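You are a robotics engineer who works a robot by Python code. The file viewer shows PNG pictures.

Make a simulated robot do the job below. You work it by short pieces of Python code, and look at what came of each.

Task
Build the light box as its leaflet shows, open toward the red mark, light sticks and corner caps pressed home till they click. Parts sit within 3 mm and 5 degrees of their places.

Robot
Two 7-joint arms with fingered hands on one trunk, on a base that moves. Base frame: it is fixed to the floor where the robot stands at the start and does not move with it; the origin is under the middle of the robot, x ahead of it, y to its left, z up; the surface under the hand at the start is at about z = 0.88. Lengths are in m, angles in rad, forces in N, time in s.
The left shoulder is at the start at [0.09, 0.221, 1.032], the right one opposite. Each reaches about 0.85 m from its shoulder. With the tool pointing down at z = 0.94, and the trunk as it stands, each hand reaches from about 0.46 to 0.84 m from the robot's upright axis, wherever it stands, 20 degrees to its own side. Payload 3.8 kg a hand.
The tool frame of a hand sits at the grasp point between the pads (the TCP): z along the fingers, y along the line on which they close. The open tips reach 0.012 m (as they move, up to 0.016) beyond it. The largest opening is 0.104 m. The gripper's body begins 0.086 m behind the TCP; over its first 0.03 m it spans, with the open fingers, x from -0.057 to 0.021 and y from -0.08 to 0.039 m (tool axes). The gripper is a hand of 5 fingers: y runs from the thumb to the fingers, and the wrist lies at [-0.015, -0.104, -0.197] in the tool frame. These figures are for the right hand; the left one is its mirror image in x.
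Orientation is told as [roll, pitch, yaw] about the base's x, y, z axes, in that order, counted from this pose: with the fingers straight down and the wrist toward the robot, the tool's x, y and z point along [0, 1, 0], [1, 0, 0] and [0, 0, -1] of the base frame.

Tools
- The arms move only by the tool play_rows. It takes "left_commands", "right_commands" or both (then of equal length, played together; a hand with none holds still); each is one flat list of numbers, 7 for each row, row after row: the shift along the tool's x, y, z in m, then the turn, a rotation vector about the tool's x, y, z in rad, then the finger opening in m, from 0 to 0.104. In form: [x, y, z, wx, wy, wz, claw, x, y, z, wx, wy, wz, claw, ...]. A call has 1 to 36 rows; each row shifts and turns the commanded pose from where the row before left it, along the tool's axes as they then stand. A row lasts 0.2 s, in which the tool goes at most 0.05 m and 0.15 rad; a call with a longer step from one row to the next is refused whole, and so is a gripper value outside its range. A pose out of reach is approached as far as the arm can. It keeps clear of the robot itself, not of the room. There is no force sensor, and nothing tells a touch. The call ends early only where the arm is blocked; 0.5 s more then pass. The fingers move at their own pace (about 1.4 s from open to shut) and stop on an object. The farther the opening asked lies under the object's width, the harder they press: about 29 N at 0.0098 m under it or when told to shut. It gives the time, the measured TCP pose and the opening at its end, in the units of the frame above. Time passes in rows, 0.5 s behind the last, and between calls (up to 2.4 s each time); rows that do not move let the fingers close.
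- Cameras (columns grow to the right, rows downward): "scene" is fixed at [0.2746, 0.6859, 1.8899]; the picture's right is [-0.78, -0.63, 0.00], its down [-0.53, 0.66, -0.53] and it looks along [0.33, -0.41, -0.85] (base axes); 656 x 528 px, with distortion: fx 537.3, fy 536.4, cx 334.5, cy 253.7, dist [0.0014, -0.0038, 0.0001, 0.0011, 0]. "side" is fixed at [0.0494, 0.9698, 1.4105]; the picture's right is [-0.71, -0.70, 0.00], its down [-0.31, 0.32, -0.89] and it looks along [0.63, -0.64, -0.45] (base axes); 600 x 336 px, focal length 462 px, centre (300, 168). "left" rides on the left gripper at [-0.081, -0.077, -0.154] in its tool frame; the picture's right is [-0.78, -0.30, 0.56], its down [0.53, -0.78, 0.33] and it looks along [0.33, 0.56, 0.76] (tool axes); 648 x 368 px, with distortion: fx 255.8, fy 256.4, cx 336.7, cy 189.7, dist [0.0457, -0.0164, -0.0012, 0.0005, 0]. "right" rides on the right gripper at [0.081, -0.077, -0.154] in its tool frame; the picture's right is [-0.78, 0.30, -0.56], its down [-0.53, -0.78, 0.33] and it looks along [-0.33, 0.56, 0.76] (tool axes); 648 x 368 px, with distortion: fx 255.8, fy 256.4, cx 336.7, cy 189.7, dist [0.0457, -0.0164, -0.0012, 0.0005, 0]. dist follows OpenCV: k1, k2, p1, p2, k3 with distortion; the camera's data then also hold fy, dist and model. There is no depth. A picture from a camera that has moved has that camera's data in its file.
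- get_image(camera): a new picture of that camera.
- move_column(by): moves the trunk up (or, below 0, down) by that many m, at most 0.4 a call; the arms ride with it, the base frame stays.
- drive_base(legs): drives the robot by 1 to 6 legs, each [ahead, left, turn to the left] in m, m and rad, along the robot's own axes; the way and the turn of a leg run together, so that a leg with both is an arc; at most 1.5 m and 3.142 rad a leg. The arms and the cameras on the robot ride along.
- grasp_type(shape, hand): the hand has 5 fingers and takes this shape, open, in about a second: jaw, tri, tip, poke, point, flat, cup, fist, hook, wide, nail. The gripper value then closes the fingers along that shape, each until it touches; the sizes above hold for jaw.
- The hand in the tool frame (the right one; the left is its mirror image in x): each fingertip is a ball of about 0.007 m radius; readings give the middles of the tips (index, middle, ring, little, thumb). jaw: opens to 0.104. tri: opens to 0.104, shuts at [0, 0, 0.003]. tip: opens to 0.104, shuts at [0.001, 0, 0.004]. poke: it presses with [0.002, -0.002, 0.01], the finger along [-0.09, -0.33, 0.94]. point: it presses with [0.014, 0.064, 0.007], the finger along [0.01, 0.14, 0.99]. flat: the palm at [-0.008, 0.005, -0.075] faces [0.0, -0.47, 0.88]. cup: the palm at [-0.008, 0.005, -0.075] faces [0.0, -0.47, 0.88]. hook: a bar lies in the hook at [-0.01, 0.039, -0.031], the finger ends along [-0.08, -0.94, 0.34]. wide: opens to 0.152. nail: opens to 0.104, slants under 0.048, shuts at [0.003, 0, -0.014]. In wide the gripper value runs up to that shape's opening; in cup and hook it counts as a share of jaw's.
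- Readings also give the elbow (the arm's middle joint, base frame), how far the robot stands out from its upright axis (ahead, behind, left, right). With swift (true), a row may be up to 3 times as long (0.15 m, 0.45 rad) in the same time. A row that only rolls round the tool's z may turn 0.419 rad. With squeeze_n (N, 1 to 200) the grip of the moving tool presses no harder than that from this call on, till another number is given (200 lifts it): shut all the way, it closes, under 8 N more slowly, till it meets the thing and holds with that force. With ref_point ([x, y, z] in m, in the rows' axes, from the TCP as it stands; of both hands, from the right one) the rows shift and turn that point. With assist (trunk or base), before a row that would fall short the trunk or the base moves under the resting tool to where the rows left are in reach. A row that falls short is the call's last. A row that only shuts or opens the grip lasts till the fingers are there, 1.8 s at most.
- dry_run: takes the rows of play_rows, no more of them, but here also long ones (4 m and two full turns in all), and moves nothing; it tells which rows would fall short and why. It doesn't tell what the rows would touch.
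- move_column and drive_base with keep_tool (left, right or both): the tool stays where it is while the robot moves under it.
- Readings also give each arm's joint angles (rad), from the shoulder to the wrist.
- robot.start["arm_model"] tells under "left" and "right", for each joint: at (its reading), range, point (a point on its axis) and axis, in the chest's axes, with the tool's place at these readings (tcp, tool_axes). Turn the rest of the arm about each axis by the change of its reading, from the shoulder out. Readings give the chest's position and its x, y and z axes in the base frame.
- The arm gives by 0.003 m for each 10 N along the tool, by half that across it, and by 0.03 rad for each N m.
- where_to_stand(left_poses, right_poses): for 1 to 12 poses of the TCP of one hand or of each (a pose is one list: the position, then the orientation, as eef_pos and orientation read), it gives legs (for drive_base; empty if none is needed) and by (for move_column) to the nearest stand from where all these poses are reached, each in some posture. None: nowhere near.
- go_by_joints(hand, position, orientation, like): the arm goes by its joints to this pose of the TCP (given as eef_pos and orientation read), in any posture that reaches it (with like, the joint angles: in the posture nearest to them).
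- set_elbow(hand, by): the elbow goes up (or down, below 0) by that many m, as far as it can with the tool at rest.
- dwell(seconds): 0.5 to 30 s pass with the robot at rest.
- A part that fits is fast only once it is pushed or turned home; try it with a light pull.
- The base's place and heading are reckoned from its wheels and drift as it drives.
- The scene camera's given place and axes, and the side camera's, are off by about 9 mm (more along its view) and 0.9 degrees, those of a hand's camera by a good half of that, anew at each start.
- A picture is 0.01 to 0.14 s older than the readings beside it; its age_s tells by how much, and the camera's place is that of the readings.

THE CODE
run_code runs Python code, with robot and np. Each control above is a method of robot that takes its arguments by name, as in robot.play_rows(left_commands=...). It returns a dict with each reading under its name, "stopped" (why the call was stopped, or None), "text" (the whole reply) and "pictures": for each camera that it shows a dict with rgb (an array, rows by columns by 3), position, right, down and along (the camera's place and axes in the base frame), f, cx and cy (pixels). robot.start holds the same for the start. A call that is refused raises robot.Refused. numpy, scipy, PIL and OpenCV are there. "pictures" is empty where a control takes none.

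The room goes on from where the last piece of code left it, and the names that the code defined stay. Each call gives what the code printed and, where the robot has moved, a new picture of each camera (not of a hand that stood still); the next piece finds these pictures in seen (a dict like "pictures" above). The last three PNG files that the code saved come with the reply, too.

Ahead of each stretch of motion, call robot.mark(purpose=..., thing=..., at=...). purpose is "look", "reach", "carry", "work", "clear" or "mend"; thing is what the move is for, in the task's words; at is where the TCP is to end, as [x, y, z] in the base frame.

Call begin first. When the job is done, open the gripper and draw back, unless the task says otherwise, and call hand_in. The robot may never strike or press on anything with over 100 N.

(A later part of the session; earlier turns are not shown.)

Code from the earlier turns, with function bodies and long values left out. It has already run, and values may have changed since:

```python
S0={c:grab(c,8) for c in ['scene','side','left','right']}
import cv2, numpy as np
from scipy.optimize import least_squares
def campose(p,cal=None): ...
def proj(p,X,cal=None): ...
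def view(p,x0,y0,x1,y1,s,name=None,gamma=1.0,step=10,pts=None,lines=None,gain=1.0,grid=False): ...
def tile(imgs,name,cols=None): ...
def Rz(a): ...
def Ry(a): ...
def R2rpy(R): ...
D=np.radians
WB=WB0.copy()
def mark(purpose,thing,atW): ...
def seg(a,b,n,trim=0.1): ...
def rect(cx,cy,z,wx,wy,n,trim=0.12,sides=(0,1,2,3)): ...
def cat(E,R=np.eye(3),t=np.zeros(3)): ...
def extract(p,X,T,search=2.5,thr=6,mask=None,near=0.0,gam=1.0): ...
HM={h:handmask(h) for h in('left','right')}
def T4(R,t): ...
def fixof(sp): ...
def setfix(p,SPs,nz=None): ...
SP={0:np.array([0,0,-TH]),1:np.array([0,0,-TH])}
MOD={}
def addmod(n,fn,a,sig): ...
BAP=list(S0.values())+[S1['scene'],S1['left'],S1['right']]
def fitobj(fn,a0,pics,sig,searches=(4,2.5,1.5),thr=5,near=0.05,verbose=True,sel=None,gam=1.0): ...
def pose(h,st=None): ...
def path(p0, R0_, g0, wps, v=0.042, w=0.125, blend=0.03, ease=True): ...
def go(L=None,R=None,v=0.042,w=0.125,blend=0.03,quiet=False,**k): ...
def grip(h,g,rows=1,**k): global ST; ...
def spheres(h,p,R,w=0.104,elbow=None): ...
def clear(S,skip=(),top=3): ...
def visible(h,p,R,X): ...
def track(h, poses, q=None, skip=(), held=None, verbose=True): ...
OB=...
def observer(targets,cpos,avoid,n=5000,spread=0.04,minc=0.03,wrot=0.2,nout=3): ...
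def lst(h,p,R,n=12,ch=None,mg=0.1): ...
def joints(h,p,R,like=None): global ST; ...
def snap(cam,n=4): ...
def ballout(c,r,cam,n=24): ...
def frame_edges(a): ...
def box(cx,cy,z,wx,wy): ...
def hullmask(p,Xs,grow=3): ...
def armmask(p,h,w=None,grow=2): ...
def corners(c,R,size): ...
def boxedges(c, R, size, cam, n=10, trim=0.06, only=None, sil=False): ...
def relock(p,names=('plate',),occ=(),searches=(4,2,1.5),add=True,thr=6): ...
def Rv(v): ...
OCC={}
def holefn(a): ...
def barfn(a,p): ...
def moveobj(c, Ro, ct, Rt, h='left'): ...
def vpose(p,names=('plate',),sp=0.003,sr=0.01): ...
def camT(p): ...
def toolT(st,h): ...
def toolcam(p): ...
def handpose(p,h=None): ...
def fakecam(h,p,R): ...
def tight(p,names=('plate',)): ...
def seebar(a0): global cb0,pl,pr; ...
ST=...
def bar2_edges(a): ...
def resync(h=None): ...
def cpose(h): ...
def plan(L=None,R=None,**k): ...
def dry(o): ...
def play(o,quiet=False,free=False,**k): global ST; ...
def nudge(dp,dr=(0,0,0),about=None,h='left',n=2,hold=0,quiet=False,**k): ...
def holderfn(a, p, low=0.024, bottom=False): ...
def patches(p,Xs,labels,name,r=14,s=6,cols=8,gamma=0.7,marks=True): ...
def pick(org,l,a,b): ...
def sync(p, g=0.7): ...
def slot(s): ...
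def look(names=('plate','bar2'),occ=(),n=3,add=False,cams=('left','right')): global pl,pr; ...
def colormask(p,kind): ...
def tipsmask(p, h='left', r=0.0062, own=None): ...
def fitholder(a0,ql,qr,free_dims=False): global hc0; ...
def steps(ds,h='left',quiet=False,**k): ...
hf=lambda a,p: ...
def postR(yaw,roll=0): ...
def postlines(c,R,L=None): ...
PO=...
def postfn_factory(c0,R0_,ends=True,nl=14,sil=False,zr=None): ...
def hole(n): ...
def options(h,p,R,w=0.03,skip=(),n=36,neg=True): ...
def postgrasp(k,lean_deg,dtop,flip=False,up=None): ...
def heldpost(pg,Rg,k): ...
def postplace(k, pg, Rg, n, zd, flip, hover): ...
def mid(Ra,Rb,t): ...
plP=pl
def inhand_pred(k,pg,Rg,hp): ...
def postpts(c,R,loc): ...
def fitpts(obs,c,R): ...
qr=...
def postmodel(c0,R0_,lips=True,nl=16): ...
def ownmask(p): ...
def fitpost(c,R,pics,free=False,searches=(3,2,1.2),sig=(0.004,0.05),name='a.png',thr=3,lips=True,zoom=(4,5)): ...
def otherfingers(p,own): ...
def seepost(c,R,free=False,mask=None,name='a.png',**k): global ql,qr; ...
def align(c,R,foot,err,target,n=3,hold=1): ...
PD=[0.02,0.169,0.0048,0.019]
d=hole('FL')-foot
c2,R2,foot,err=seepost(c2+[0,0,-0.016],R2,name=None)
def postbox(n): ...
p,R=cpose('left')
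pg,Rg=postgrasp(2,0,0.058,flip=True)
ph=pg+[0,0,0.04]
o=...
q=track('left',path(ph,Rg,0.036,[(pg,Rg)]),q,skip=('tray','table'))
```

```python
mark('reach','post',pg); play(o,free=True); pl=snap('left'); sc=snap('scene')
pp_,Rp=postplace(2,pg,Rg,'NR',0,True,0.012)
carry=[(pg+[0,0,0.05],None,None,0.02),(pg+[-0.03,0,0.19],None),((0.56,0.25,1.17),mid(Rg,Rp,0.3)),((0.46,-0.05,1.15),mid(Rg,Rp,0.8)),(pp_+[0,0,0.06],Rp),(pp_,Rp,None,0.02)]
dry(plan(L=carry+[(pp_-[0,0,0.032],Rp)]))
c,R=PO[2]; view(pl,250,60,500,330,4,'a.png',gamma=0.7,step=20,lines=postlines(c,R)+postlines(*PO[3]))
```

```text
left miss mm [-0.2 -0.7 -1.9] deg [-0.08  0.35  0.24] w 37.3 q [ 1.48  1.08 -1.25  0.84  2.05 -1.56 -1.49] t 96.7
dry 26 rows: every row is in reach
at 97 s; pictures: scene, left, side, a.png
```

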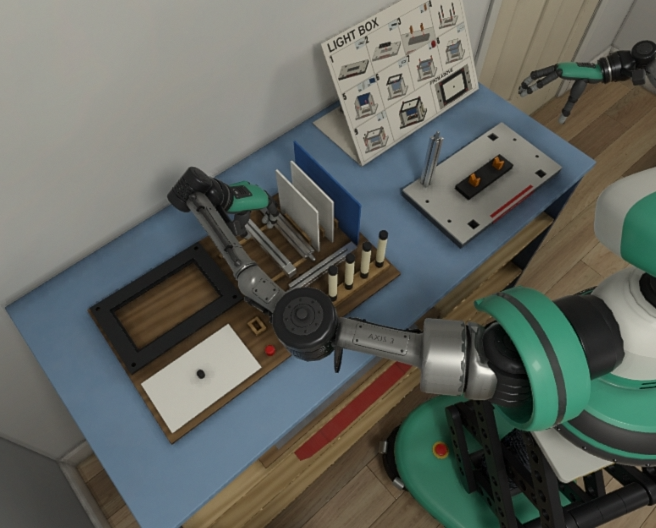

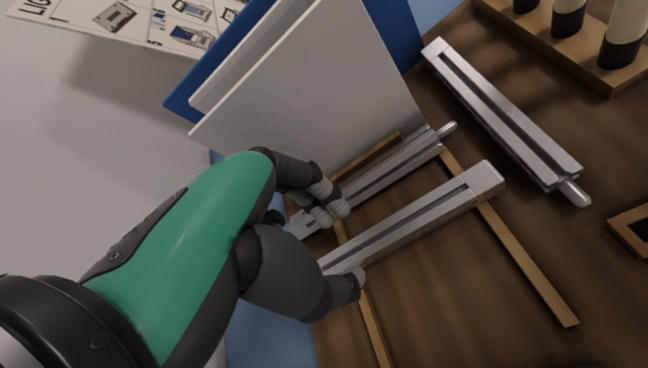

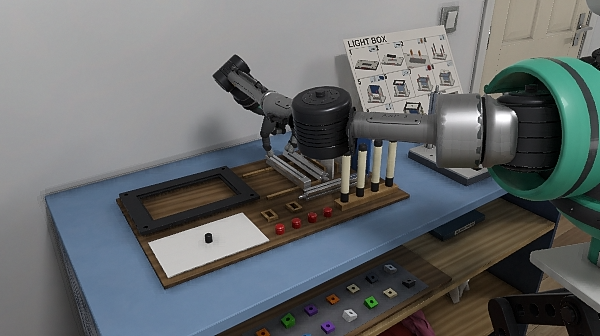

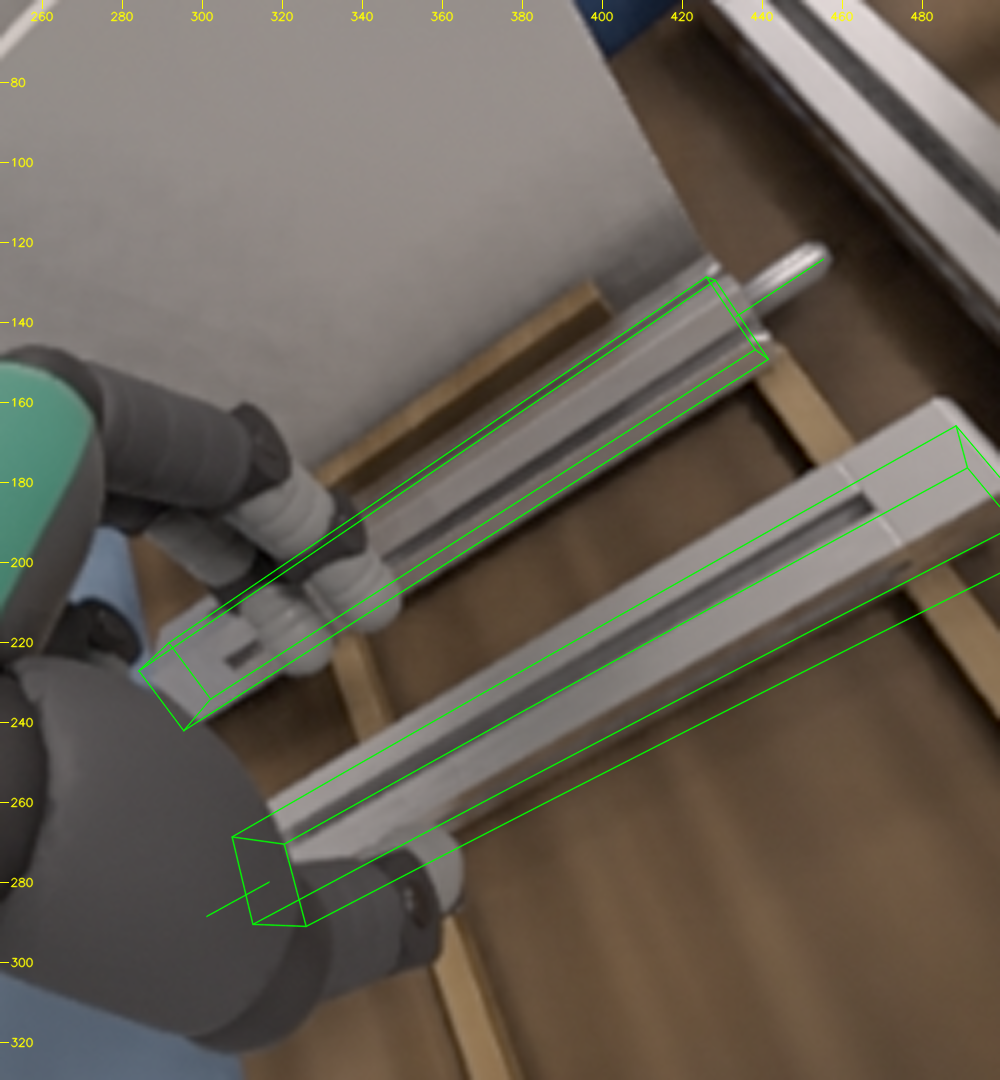

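```python
plQ=pl; sd=snap('side')
def fitlying(k,pics,sig,searches=(5,3,2,1.2),c=None,R=None,lips=True):
    c=PO[k][0] if c is None else c; R=PO[k][1] if R is None else R; fn=postmodel(c,R,lips)
    a=fitobj(fn,[*c,0,0,0,*PD],pics,list(sig)+[1e-5]*4,searches=searches,thr=3,near=0.1,sel=True); PO[k]=[a[:3],Rv(a[3:6])@R]; print(k,np.round(PO[k][1],3).tolist())
m=ownmask(pl)|hullmask(pl,tipsmask(pl,r=0.009),2); pl['mask']=m
sc['mask']=armmask(sc,'left')
fitlying(2,[pl,sc],[.003,.003,.0004,.003,.003,.05],c=PO[2][0]+[0,-0.003,0],R=Rz(0.02)@PO[2][1])
plP['mask']=ownmask(plP)|hullmask(plP,tipsmask(plP,r=0.009),2)
fitlying(3,[pl,plP,S0['scene'],S0['side']],[.002,.002,.002,.1,.01,.01],searches=(3,2,1.2),c=np.array([0.692,0.395,0.903]),R=postR(180,45))
fitlying(4,[pl,plP,S0['scene'],S0['right']],[.002,.002,.001,.003,.003,.03],searches=(4,2,1.2),c=np.array([0.566,0.391,0.898]),R=postR(90))
view(pl,270,20,610,300,3.5,'a.png',gamma=0.7,step=20,lines=sum([postlines(*PO[k]) for k in(2,3,4)],[]))
```

```text
fit [675.4 453.  905.8 -14.1  -0.2   1.6  20.  169.    4.8  19. ] sd [0.2 0.3 0.8 9.3 4.5 2.5 0.  0.  0.  0. ] n [87, 15] med 0.13
2 [[-0.001, -0.016, 1.0], [-0.01, 1.0, 0.016], [-1.0, -0.01, -0.001]]
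fit [695.6 393.6 898.2 -15.6   3.   -3.8  20.  169.    4.8  19. ] sd [ 0.4  0.3  0.3 11.5  4.6  4.5  0.   0.   0.   0. ] n [46, 83, 115, 126] med 0.28
3 [[-0.005, -0.001, -1.0], [-0.718, -0.696, 0.004], [-0.696, 0.718, 0.003]]
fit [565.  391.  899.1   3.6 -29.7  -4.3  20.  169.    4.8  19. ] sd [ 0.1  0.2  0.1  2.5 10.8  1.3  0.   0.   0.   0. ] n [59, 97, 120, 91] med 0.26
4 [[0.03, -1.0, 0.004], [0.004, 0.004, 1.0], [-1.0, -0.03, 0.004]]
at 97 s; pictures: a.png
```

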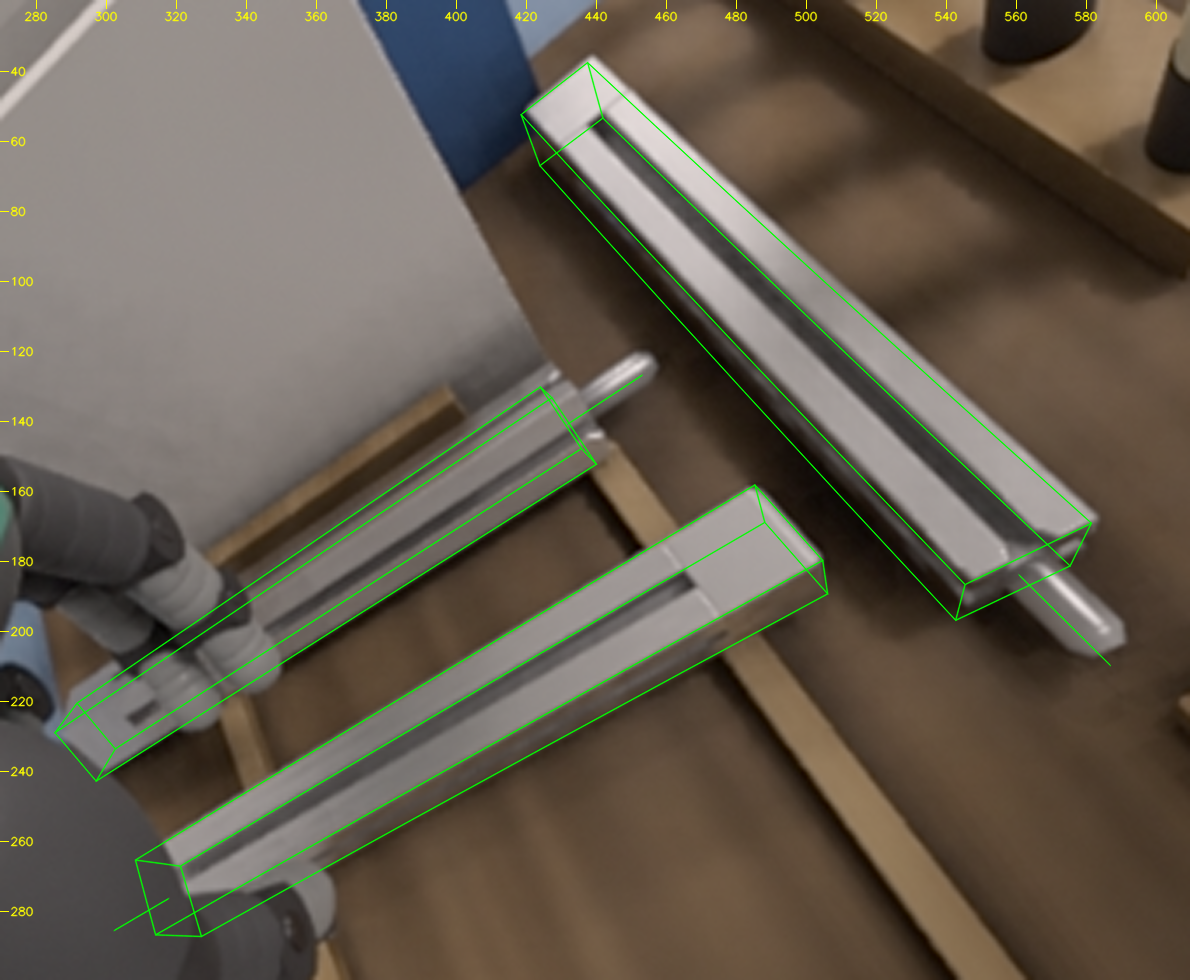

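```python
PO[2][1]=postR(np.degrees(np.arctan2(PO[2][1][1,2],PO[2][1][0,2])))
pg,Rg=postgrasp(2,0,0.058,flip=True); pg=pg+0.0015*Rg[:,1]+[0,0,0.0003]
sync(pl,0.5); mark('reach','post',pg)
go(L=[(pg+[0,0,0.02],Rg,0.036),(pg,Rg,0.036,0.015)])
grip('left',0.0,squeeze_n=14)
pp_,Rp=postplace(2,pg,Rg,'NR',0,True,0.012); mark('carry','post',pp_)
go(L=[(pg+[0,0,0.02],None,None,0.01)]); pl=snap('left',3); print(ST['left_fingertips'])
c,R=inhand_pred(2,pg,Rg,handpose(pl)); view(pl,280,120,540,300,4,'a.png',gamma=0.7,step=20,lines=postlines(c,R))
```

```text
seen-cmd [-0.5 -1.1  0.7] [-0.11  0.15  0.16]
left miss mm [-0.7  0.5  0.3] deg [-0.11 -0.17 -0.49] w 37.3 q [ 1.43  1.1  -1.32  0.86  2.12 -1.46 -1.53] t 97.6
grip 0.0156 [[-0.0097, 0.0121, 0.0038], [0.0089, 0.0121, 0.004], [0.0251, -0.0074, -0.0567], [0.0359, -0.0079, -0.0625], [-0.0001, -0.0174, 0.0033]] None
left miss mm [0.5 1.3 0.1] deg [-0.11 -0.12 -0.03] w 13.4 q [ 1.46  1.11 -1.3   0.88  2.1  -1.48 -1.49] t 101.4
[[-0.0097, 0.0121, 0.0038], [0.0089, 0.0127, 0.0027], [0.0249, -0.0053, -0.0651], [0.0368, -0.0064, -0.0703], [0.0, -0.0168, 0.003]]
at 101 s; pictures: scene, left, side, a.png
```

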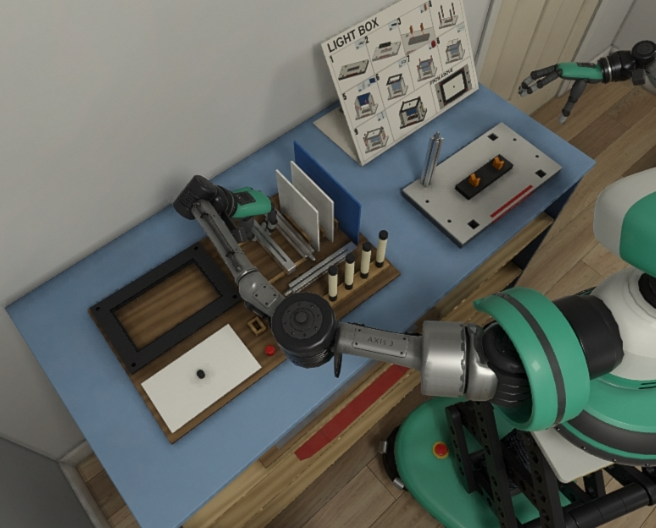

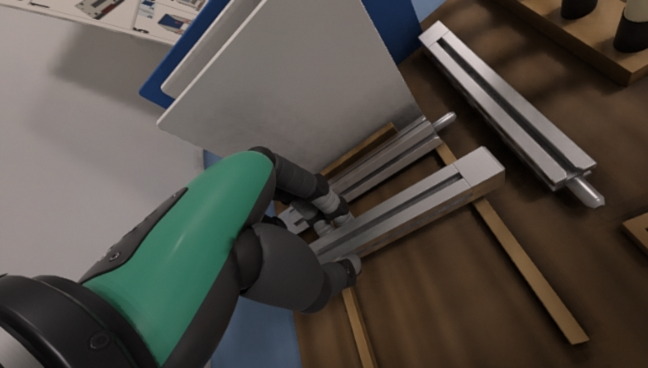

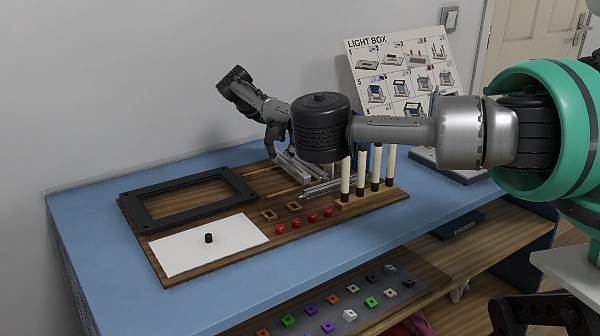

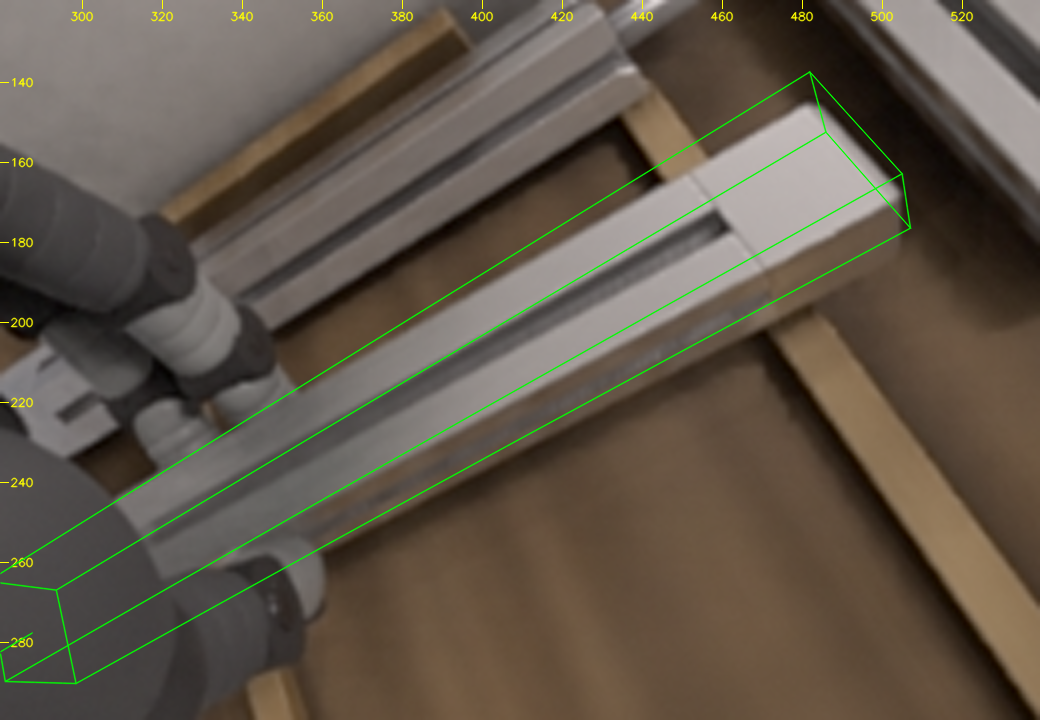

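```python
carry=[(pg+[0,0,0.06],None,None,0.03),(pg+[-0.03,0,0.19],None),((0.55,0.25,1.18),mid(Rg,Rp,0.3)),((0.46,-0.05,1.16),mid(Rg,Rp,0.8)),(pp_+[0,0,0.06],Rp),(pp_,Rp,None,0.02)]
o=plan(L=carry); o['left']+=[o['left'][-1]]*2
q=track('left',o['left'],held=heldpost(pg,Rg,2),skip=('tray','table','plate'))
if dry(o):
    play(o,free=True); print(ST['left_fingertips'])
    c,R=inhand_pred(2,pg,Rg,cpose('left')); ql,qr=look(occ=[corners(c,R,(0.04,0.04,0.21))])
    i1=view(ql,250,60,648,330,2,gamma=0.7,step=50,lines=postlines(c,R)); i2=view(qr,0,0,250,330,2,gamma=0.8,step=50,lines=postlines(c,R)); tile([i1,i2],'a.png')
```

```text
left n 28 bad [] margin 0.17 end q [ 1.79 -0.23 -1.98  1.67  0.06 -1.56  0.44] elbow [0.39 0.2  1.18] clear [(38, 'w1', 8, 0), (38, 'w1', 8, 1), (40, 'w1', 8, 2), (52, 'bar', 0, 25, 'held')]
dry 28 rows: every row is in reach
left miss mm [-1.   2.8 -2.4] deg [ 0.06 -0.01 -0.22] w 13.8 q [ 1.51 -0.13 -1.79  1.69 -0.22 -1.54  0.17] t 107.1
[[-0.008, 0.0125, 0.0031], [0.0089, 0.0127, 0.0027], [0.0249, -0.0053, -0.0651], [0.0368, -0.0064, -0.0703], [0.0, -0.0168, 0.003]]
left {'plate': 19, 'bar2': 7} d [ 9.2 -3.  -4.2 -3.2 -8.6 -3.7]
right {'plate': 62, 'bar2': 4} d [-0.7  0.4 -0.6  1.4 -0.9 -2.6]
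at 107 s; pictures: scene, left, side, a.png
```

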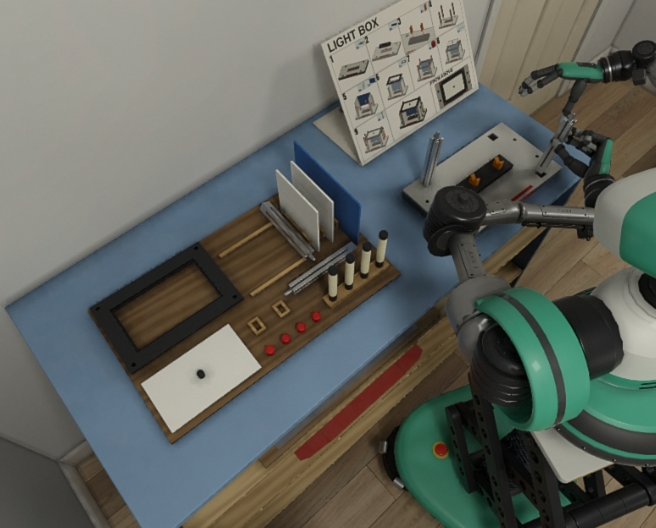

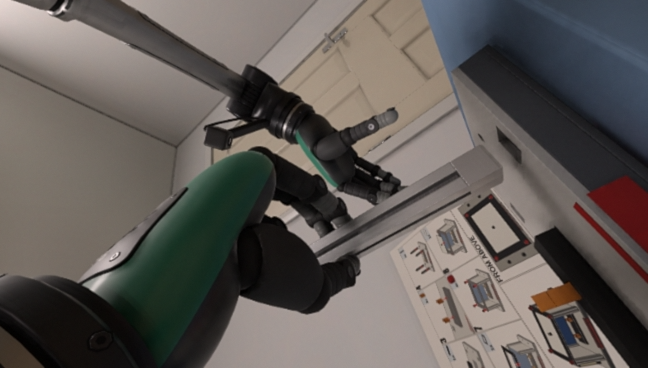

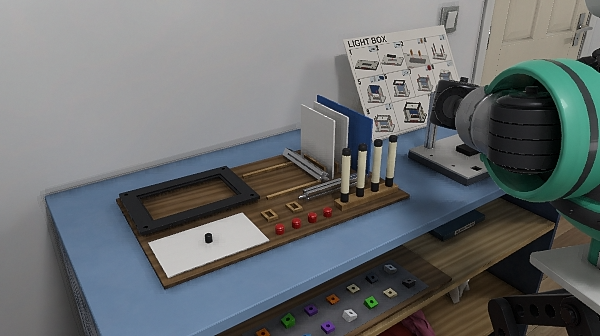

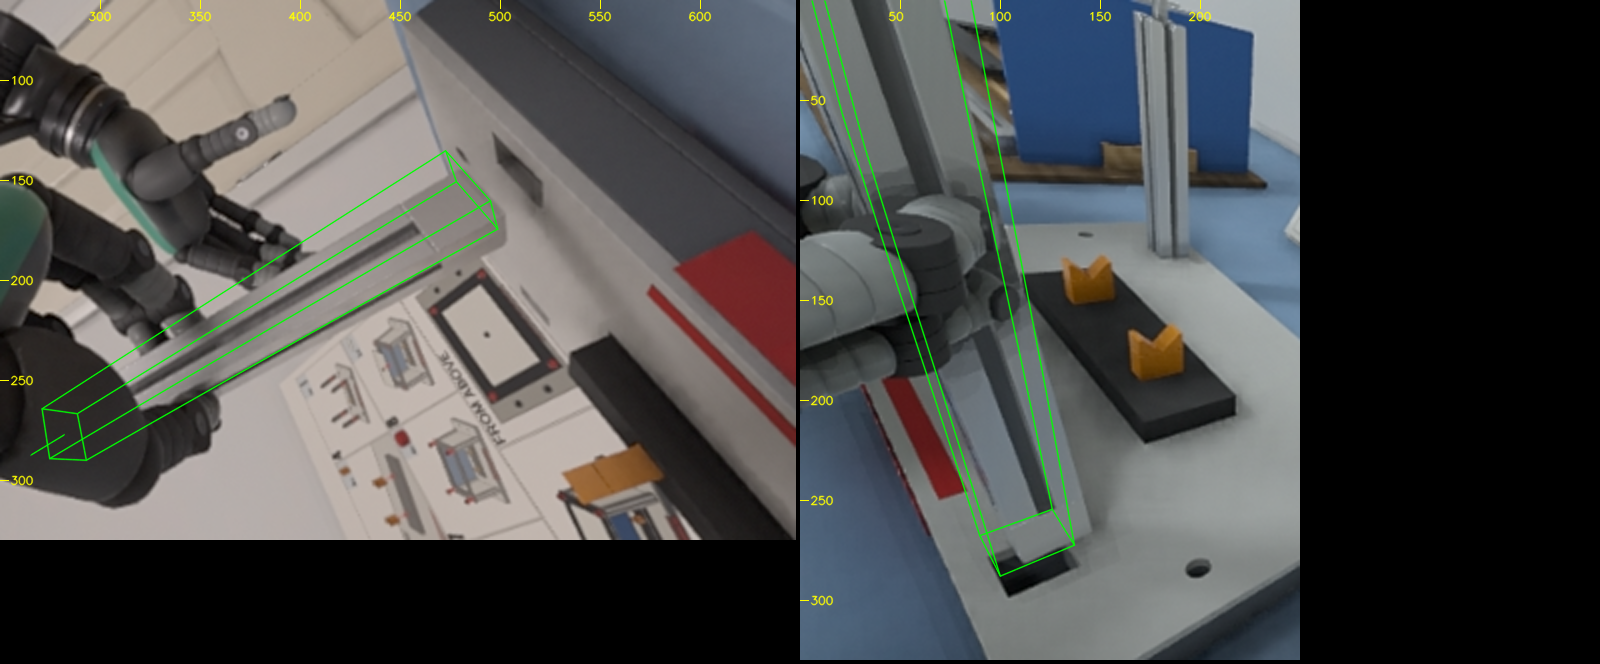

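```python
def holes_edges(a):
    pa=MOD['plate'][1]; E=[]
    for n in('NR','NL','FR','FL'):
        h=hole(n); E+=rect(h[0],h[1],h[2],pa[8],pa[8],8,0.15)
    return cat(E)
addmod('holes',holes_edges,[0.],[1.])
def front_edges(a):
    pa=MOD['plate'][1]; x=pa[0]-pa[5]/2; y0=pa[1]-pa[4]/2; y1=pa[1]+pa[4]/2; z=pa[3]
    return cat([seg((x,y0,z-0.004),(x,y0+0.09,z-0.004),12),seg((x,y0,z-0.004),(x,y0,z-0.024),5),seg((x,y0,z),(x+0.06,y0,z),8)])
addmod('front',front_edges,[0.],[1.])
def lowlock(p,c,R,hn='NR'):
    p['eo']={}; setfix(p,SP); h=hole(hn); keep=hullmask(p,[corners(h,np.eye(3),(0.03,0.03,0.004))],4)
    occ=hullmask(p,[corners(c,R,(0.021,0.021,0.17))],2); q=dict(p)
    for s in(3,2,1.2):
        X,T=holes_edges(0); I,U,N,G=extract(q,X,T,s,4,mask=~keep|occ,near=0.1); k=np.linalg.norm(X[I]-h,axis=1)<0.02; p['eo']['holes']=(I[k],U[k],N[k])
        X,T=front_edges(0); I,U,N,G=extract(q,X,T,s,4,mask=occ,near=0.1); p['eo']['front']=(I,U,N)
        q=tight(p,('holes','front'))
    print('lowlock',{k:len(v[0]) for k,v in p['eo'].items()},np.round((campose(q)[1]-campose(p)[1])*1000,1)); return q
c,R=inhand_pred(2,pg,Rg,cpose('left')); R=Ry(D(-3))@R; c=c+[0.0015,0.001,-0.001]
ql=lowlock(pl,c,R); ql['mask']=ownmask(ql); qr['mask']=HM['right']|otherfingers(qr,ql)|hullmask(qr,tipsmask(qr,r=0.008,own=ql)[:2],2)
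c2,R2,foot,err=fitpost(c,R,[ql,qr],searches=(6,4,2,1.2),zoom=(1,0)); print(hole('NR'))
view(ql,455,100,545,190,8,'b.png',gamma=0.8,lines=[box(*hole('NR'),0.0208,0.0208)]+postlines(c2,R2),pts=front_edges(0)[0])
```

```text
lowlock {'holes': 32, 'front': 18} [ 4.7 -5.1 -1.1]
fit [ 439.5 -160.5 1000.4  -15.9   -8.8    1.6   20.   169.     4.8   19. ] sd [0.1 0.1 0.1 2.8 0.9 6.4 0.  0.  0.  0. ] n [64, 65] med 0.16
foot [ 444.7 -161.8  916.1] turn needed deg [ 0.89  3.51 -0.06]
[ 0.4389 -0.1631  0.9056]
at 107 s; pictures: a.png, b.png
```

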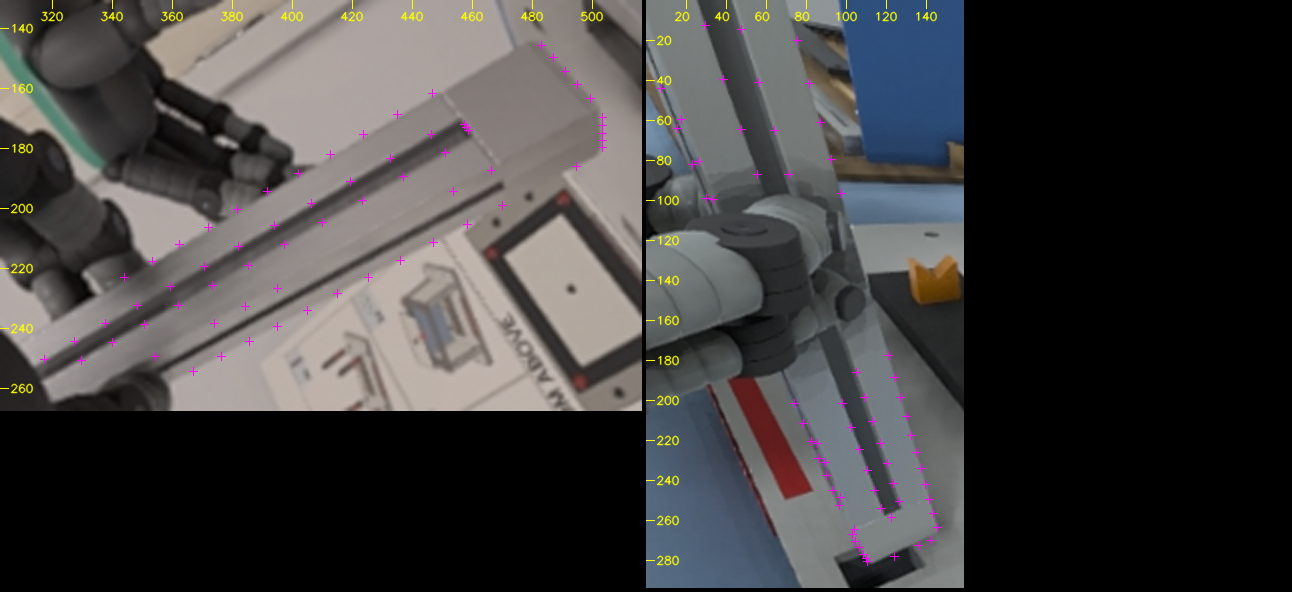

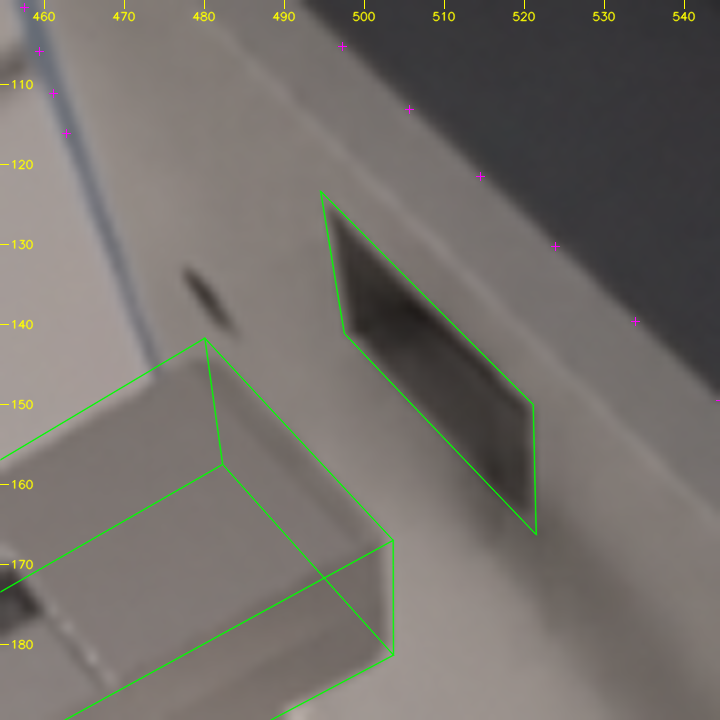

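```python
def front_edges(a):
    pa=MOD['plate'][1]; x=pa[0]-pa[5]/2; y0=pa[1]-pa[4]/2; z=pa[3]
    return cat([seg((x,y0,z-0.003),(x,y0+0.09,z-0.003),8),seg((x,y0,z-0.004),(x,y0,z-0.024),5),seg((x,y0,z),(x+0.10,y0,z),8)])
MOD['front'][0]=front_edges
ql=lowlock(pl,c2,R2); ql['mask']=ownmask(ql)
c2,R2,foot,err=fitpost(c2,R2,[ql,qr],searches=(4,2,1.2),zoom=(1,0)); print(hole('NR'))
view(ql,455,100,545,190,7,'b.png',gamma=0.8,lines=[box(*hole('NR'),0.0208,0.0208)]+postlines(c2,R2),pts=front_edges(0)[0])
```

```text
lowlock {'holes': 24, 'front': 13} [ 6.  -3.5  0.7]
fit [ 439.5 -160.6 1000.8   21.1   -2.     5.3   20.   169.     4.8   19. ] sd [0.1 0.3 0.2 5.5 1.  7.6 0.  0.  0.  0. ] n [41, 71] med 0.21
foot [ 444.8 -160.1  916.5] turn needed deg [-0.33  3.62 -0.32]
[ 0.4389 -0.1631  0.9056]
at 107 s; pictures: a.png, b.png
```

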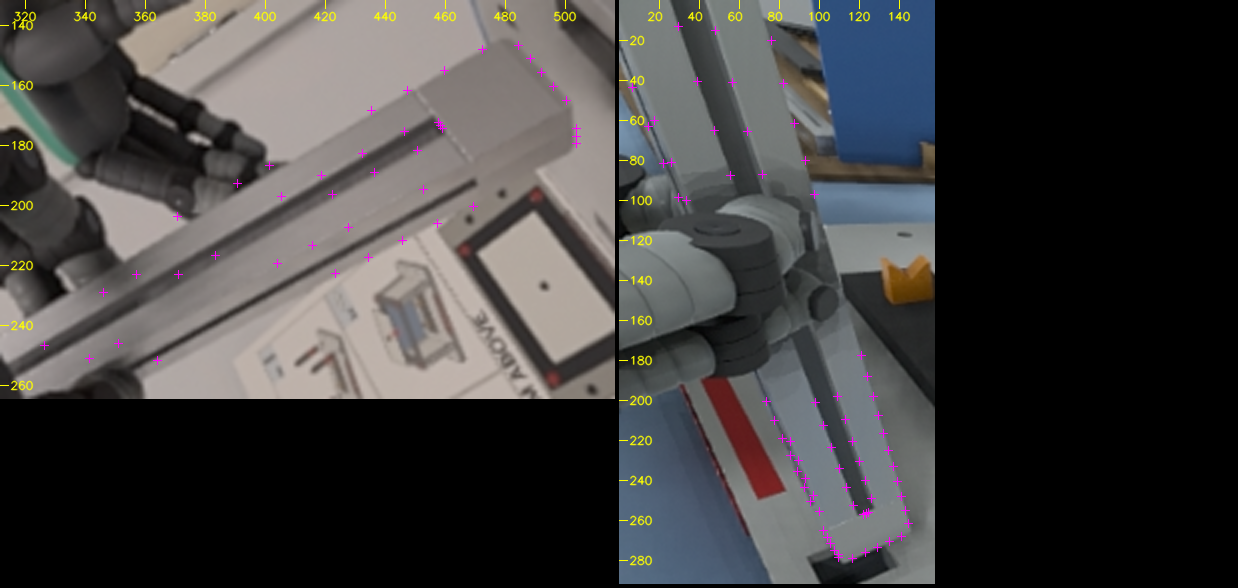

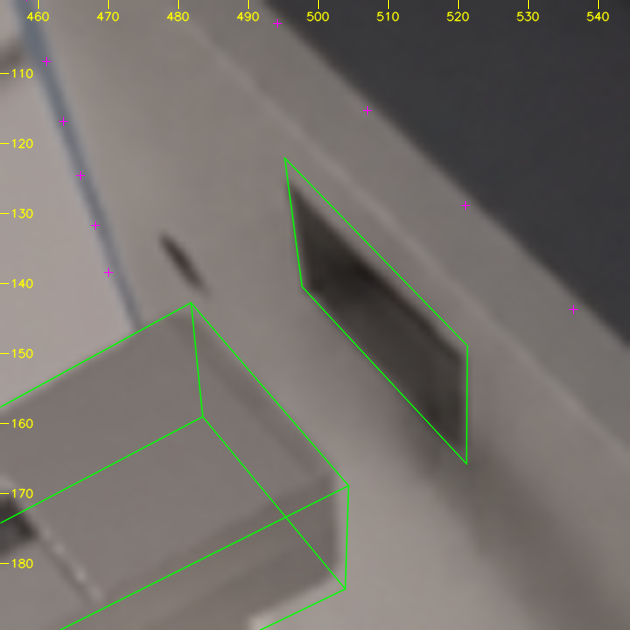

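```python
setfix(pl,SP); pa=MOD['plate'][1]; zP=pa[3]
ln=[box(*hole('NR'),0.0208,0.0208),box(0.514,-0.048,zP,pa[5],pa[4]),(box(0.514,-0.048,zP-0.004,pa[5],pa[4])[[3,0]],(255,0,0)),(box(0.514,-0.048,zP-0.026,pa[5],pa[4])[[3,0]],(0,255,255)),box(0.514,-0.048,0.9186,0.044,0.15)]
view(pl,440,30,620,260,4,'a.png',gamma=0.7,step=20,lines=ln)
```

```text
at 107 s; pictures: a.png
```

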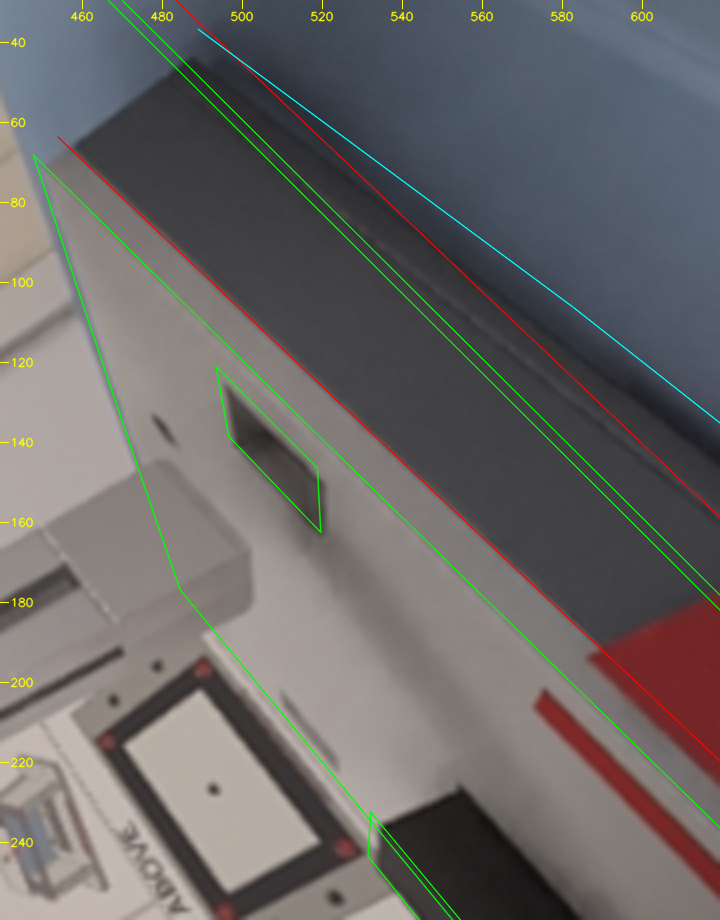

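```python
def front_edges(a):
    pa=MOD['plate'][1]; x=pa[0]-pa[5]/2; y0=pa[1]-pa[4]/2; z=pa[3]; h=hole('NR'); s=pa[8]/2; b=MOD['bar2'][1]; bx=b[0]-0.022; by=b[1]-0.075
    return cat([seg((x,y0,z-0.004),(x,y0+0.09,z-0.004),8),seg((x,y0,z-0.005),(x,y0,z-0.021),8),seg((x,y0,z),(x+0.02,y0,z),4),
        seg(h+[-s,-s,0],h+[-s,s,0],6,0.2),seg(h+[-s,-s,0],h+[s,-s,0],4,0.25),seg(h+[-s,s,0],h+[0,s,0],3,0.25),
        seg((bx,by,z),(bx,by,b[3]),6,0.2),seg((bx,by,z),(bx,by+0.03,z),6,0.2)])
MOD['front'][0]=front_edges
def tight(p,names=('plate',)):
    q=dict(p); F0=fixof(SP[p['stand'] if p['cam'] in HM else 0]); q['fix']=F0; c=campose(q)[1]
    def f(d):
        Rn=Rv(d[3:]); q['fix']=T4(Rn,c-Rn@c+d[:3])@F0; r=[np.zeros(0)]
        for n in names:
            if n in p.get('eo',{}):
                I,U,N=p['eo'][n]; r.append(np.sum((proj(q,MOD[n][0](MOD[n][1])[0][I])-U)*N,1)/0.3)
        r=np.concatenate(r); r=np.sign(r)*np.sqrt(2*np.log1p(r*r/2))
        return np.concatenate([r,d/np.array([.001]*3+[.0025]*3)])
    d=least_squares(f,np.zeros(6),x_scale=1e-3).x; f(d); q['d']=d; return q
def lowlock(p,c,R,hn='NR'):
    p['eo']={}; setfix(p,SP); occ=hullmask(p,[corners(c,R,(0.021,0.021,0.17))],2); q=dict(p)
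    for s in(4,2,1.2):
        X,T=front_edges(0); I,U,N,G=extract(q,X,T,s,6,mask=occ,near=0.02); p['eo']['front']=(I,U,N)
        q=tight(p,('front',))
    e=np.sum((proj(q,X[I])-U)*N,1); print('lowlock n',len(I),'med %.2f'%np.median(np.abs(e)),np.round(q['d']*1000,1)); return q
ql=lowlock(pl,c2,R2); ql['mask']=ownmask(ql)
c2,R2,foot,err=fitpost(c2,R2,[ql,qr],searches=(4,2,1.2),zoom=(1,0)); print(hole('NR'))
view(ql,455,100,545,190,7,'b.png',gamma=0.8,lines=[box(*hole('NR'),0.0208,0.0208)]+postlines(c2,R2),pts=front_edges(0)[0])
```

```text
lowlock n 38 med 0.06 [-1.5 -1.3  0.   0.3  0.5 -2.2]
fit [ 439.4 -160.7 1000.8  -21.3    1.9    5.8   20.   169.     4.8   19. ] sd [0.1 0.1 0.1 2.8 0.9 7.4 0.  0.  0.  0. ] n [74, 66] med 0.18
foot [ 444.6 -162.   916.5] turn needed deg [ 0.88  3.51 -0.69]
[ 0.4389 -0.1631  0.9056]
at 107 s; pictures: a.png, b.png
```

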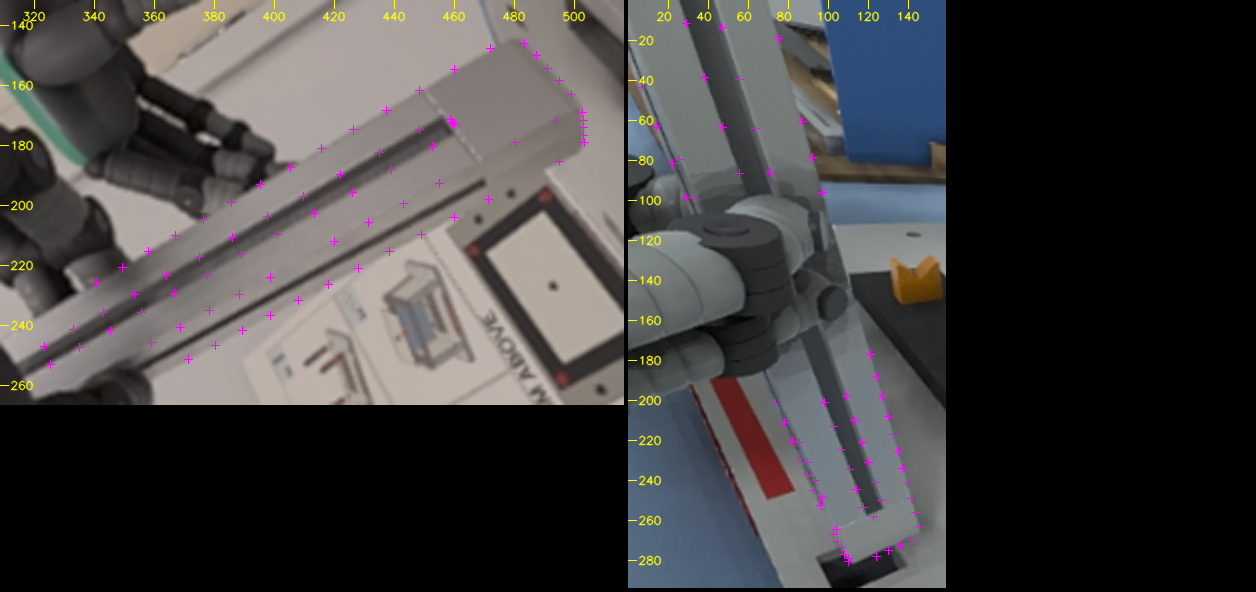

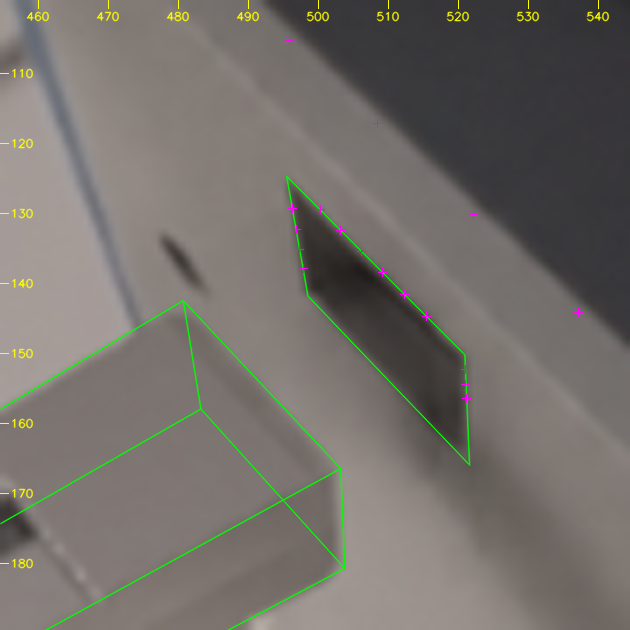

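```python
def seelow(c,R,name=None):
    global ql,qr,pl
    qr=look(occ=[corners(c,R,(0.026,0.026,0.2))],cams=('right',))[0]; pl=snap('left',3)
    ql=lowlock(pl,c,R); ql['mask']=ownmask(ql); qr['mask']=HM['right']|otherfingers(qr,ql)|hullmask(qr,tipsmask(qr,r=0.008,own=ql)[:2],2)
    out=fitpost(c,R,[ql,qr],searches=(4,2,1.2),name=name,zoom=(1,0)); hp,hR=handpose(ql)
    print('hand',np.round(hp*1000,1),'in hand',np.round((out[0]-hp)@hR*1000,1),np.round(hR.T@out[1][:,2],3)); return out
def servo(see,hn,state,first=0.003,tol=0.0006,maxit=4):
    c2,R2,foot,err=state; H_=hole(hn)
    for it in range(maxit):
        d=H_-foot; print('off',np.round(d*1000,1))
        if it>0 and np.hypot(d[0],d[1])<tol and np.abs(err[:2]).max()<0.02: return (c2,R2,foot,err),True
        e=err if np.linalg.norm(err)>0.012 else np.zeros(3); hz=first if it==0 else min(-d[2],0.0018 if np.hypot(d[0],d[1])>0.0015 else 0.0012)
        c,R=align(c2,R2,foot,e,H_+[0,0,max(hz,0.001)],n=3 if it==0 else 1,hold=1); c2,R2,foot,err=see(c,R)
    d=H_-foot; print('off',np.round(d*1000,1)); return (c2,R2,foot,err),np.hypot(d[0],d[1])<tol
BAP.append(pl)
mark('carry','post',cpose('left')[0]+[0,0,-0.03])
(c2,R2,foot,err),ok=servo(seelow,'NR',(c2,R2,foot,err),maxit=3)
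if ok:
    d=hole('NR')-foot; steps([(d[0],d[1],0),(0,0,-0.001),(0,0,-0.0015),(0,0,-0.0015),(0,0,-0.0015)])
    c2,R2,foot,err=seelow(c2+[d[0],d[1],-0.004],R2); print('off',np.round((hole('NR')-foot)*1000,1))
u,v=proj(ql,hole('NR')); i1=view(ql,u-40,v-35,u+40,v+35,6,gamma=0.8); i2=view(qr,80,245,160,315,6,gamma=0.8); tile([i1,i2],'a.png')
```

```text
off [ -5.7  -1.2 -10.9]
nudge cmd [ 1.1 -2.8 -7.6] read [ 0.9 -4.4 -5.9] off [-1.   0.5 -0.1] rot cmd [ 0.88  3.51 -0.69] off [ 0.27 -0.32 -0.25] w 0.0138
right {'plate': 73, 'bar2': 5} d [-0.5  0.3  0.1  0.7  0.6 -1.7]
lowlock n 41 med 0.13 [-0.6 -0.9  0.3  0.5 -0.2 -4. ]
fit [ 437.6 -164.2  994.4    5.3   -4.2   22.9   20.   169.     4.8   19. ] sd [0.  0.1 0.1 2.  0.7 4.5 0.  0.  0.  0. ] n [70, 82] med 0.15
foot [ 438.  -163.7  909.9] turn needed deg [-0.3   0.24 -1.31]
hand [ 433.5 -166.4 1019.6] in hand [-25.   -1.8   5.5] [ 0.998 -0.015 -0.061]
off [ 0.9  0.6 -4.3]
nudge cmd [ 1.3  1.2 -3.1] read [ 0.7  2.1 -2.9] off [-1.6  1.4  0.1] rot cmd [-0.3   0.24 -1.31] off [ 0.18 -0.15  0.04] w 0.0138
right {'plate': 73, 'bar2': 5} d [-0.6  0.5 -0.3  0.6 -0.1 -2.2]
lowlock n 33 med 0.06 [-0.4 -1.1  0.2 -2.9  3.  -1.4]
fit [ 439.4 -162.8  991.5   -3.5    1.8    3.6   20.   169.     4.8   19. ] sd [0.  0.1 0.1 2.  0.8 4.6 0.  0.  0.  0. ] n [76, 82] med 0.15
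foot [ 439.2 -163.   907. ] turn needed deg [ 0.2  -0.11 -0.21]
hand [ 435.8 -164.9 1017.2] in hand [-25.4  -2.    5.2] [ 0.998 -0.016 -0.064]
off [-0.3 -0.1 -1.4]
steps read [-0.7 -0.7 -6.6] off [-2.   0.8 -1. ] [ 0.18 -0.15  0.04] w 0.0138
right {'plate': 73, 'bar2': 5} d [-0.7  0.4 -0.4  0.6 -0.6 -2.3]
lowlock n 32 med 0.06 [-0.3 -0.9 -0.5  0.2  3.9 -1.2]
fit [ 438.8 -163.   987.5   -4.6   -3.3  -26.5   20.   169.     4.8   19. ] sd [0.  0.1 0.1 2.8 0.8 4.8 0.  0.  0.  0. ] n [76, 80] med 0.20
foot [ 438.9 -163.7  903. ] turn needed deg [0.47 0.08 1.31]
hand [ 434.9 -164.9 1011.7] in hand [-23.8  -1.7   5.4] [ 0.998 -0.02  -0.067]
off [-0.   0.6  2.5]
at 110 s; pictures: scene, left, side, a.png
```

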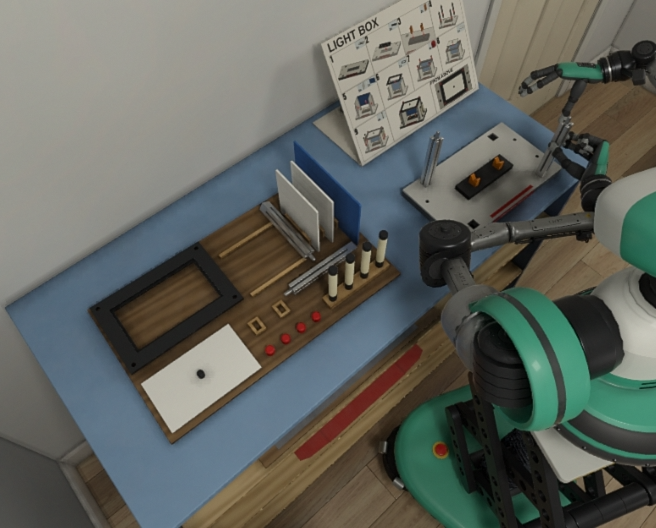

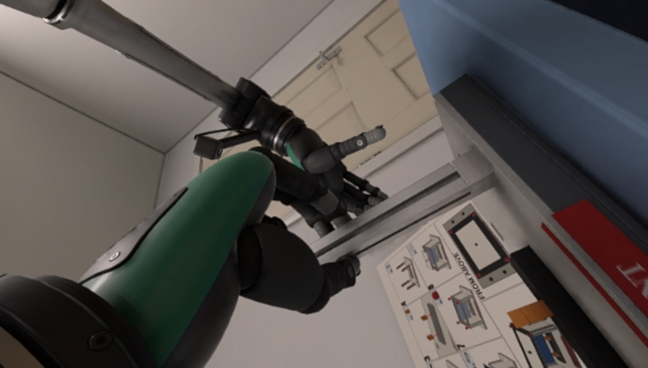

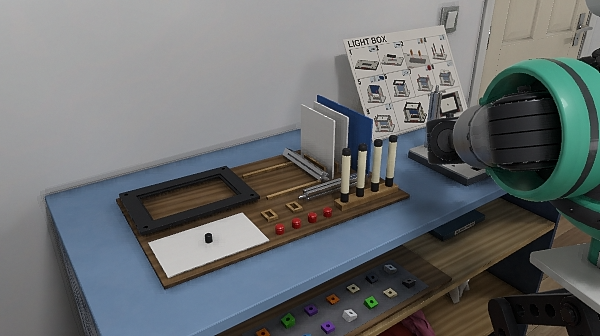

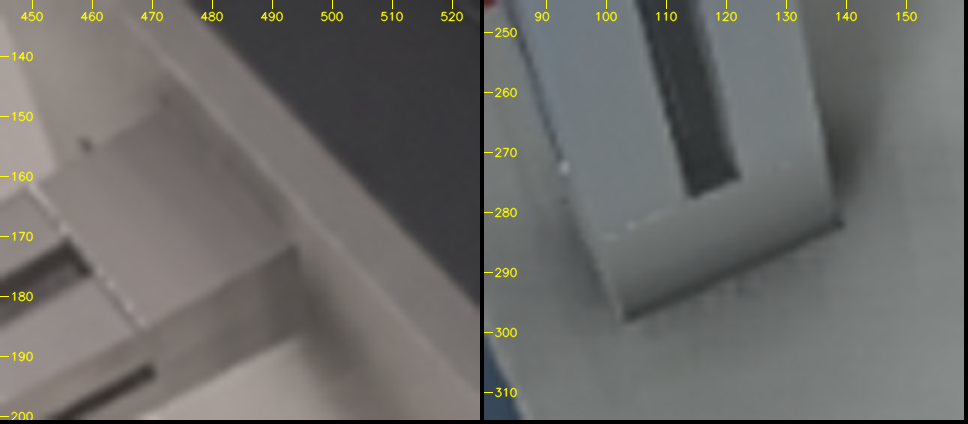

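```python
def elbow(h='left'): return WB[:3,:3]@np.array(ST[h+'_elbow'])+WB[:3,3]
def status(h='left',skip=()):
    p,R=pose(h); print('elbow',np.round(elbow(h),3),'q',np.round(ST[h+'_joint angles'],2),'clear',clear(spheres(h,p,R,ST[h+'_grip_width'],elbow(h)),skip,4))
status()
if elbow()[2]>1.0:
    steps([(0,0,-0.003),(0,0,-0.004),(0,0,-0.004),(0,0,-0.004),(0,0,-0.002)]); status()
    qr=look(occ=[corners(c2,R2,(0.026,0.026,0.2))],cams=('right',))[0]; pl=snap('left',3)
    i1=view(pl,400,110,520,230,4,gamma=0.8,step=20); i2=view(qr,80,245,160,315,6,gamma=0.8); tile([i1,i2],'a.png')
```

```text
elbow [0.387 0.243 1.036] q [ 1.24 -0.08 -1.61  1.69 -0.38 -1.43 -0.03] clear [(32, 'st4', 37), (54, 'st3', 37), (77, 'table', 37), (83, 'st2', 37)]
steps read [ -0.5   1.3 -14.7] off [-2.5  2.1  1.3] [ 0.12 -0.27  0.03] w 0.0138
elbow [0.38  0.248 1.017] q [ 1.16 -0.07 -1.6   1.67 -0.46 -1.39 -0.04] clear [(35, 'st4', 37), (55, 'st3', 37), (58, 'table', 37), (73, 'tray', 37)]
right {'plate': 76, 'bar2': 5} d [-0.3  0.3 -0.2  0.9  1.  -1.9]
at 112 s; pictures: scene, left, side, a.png
```

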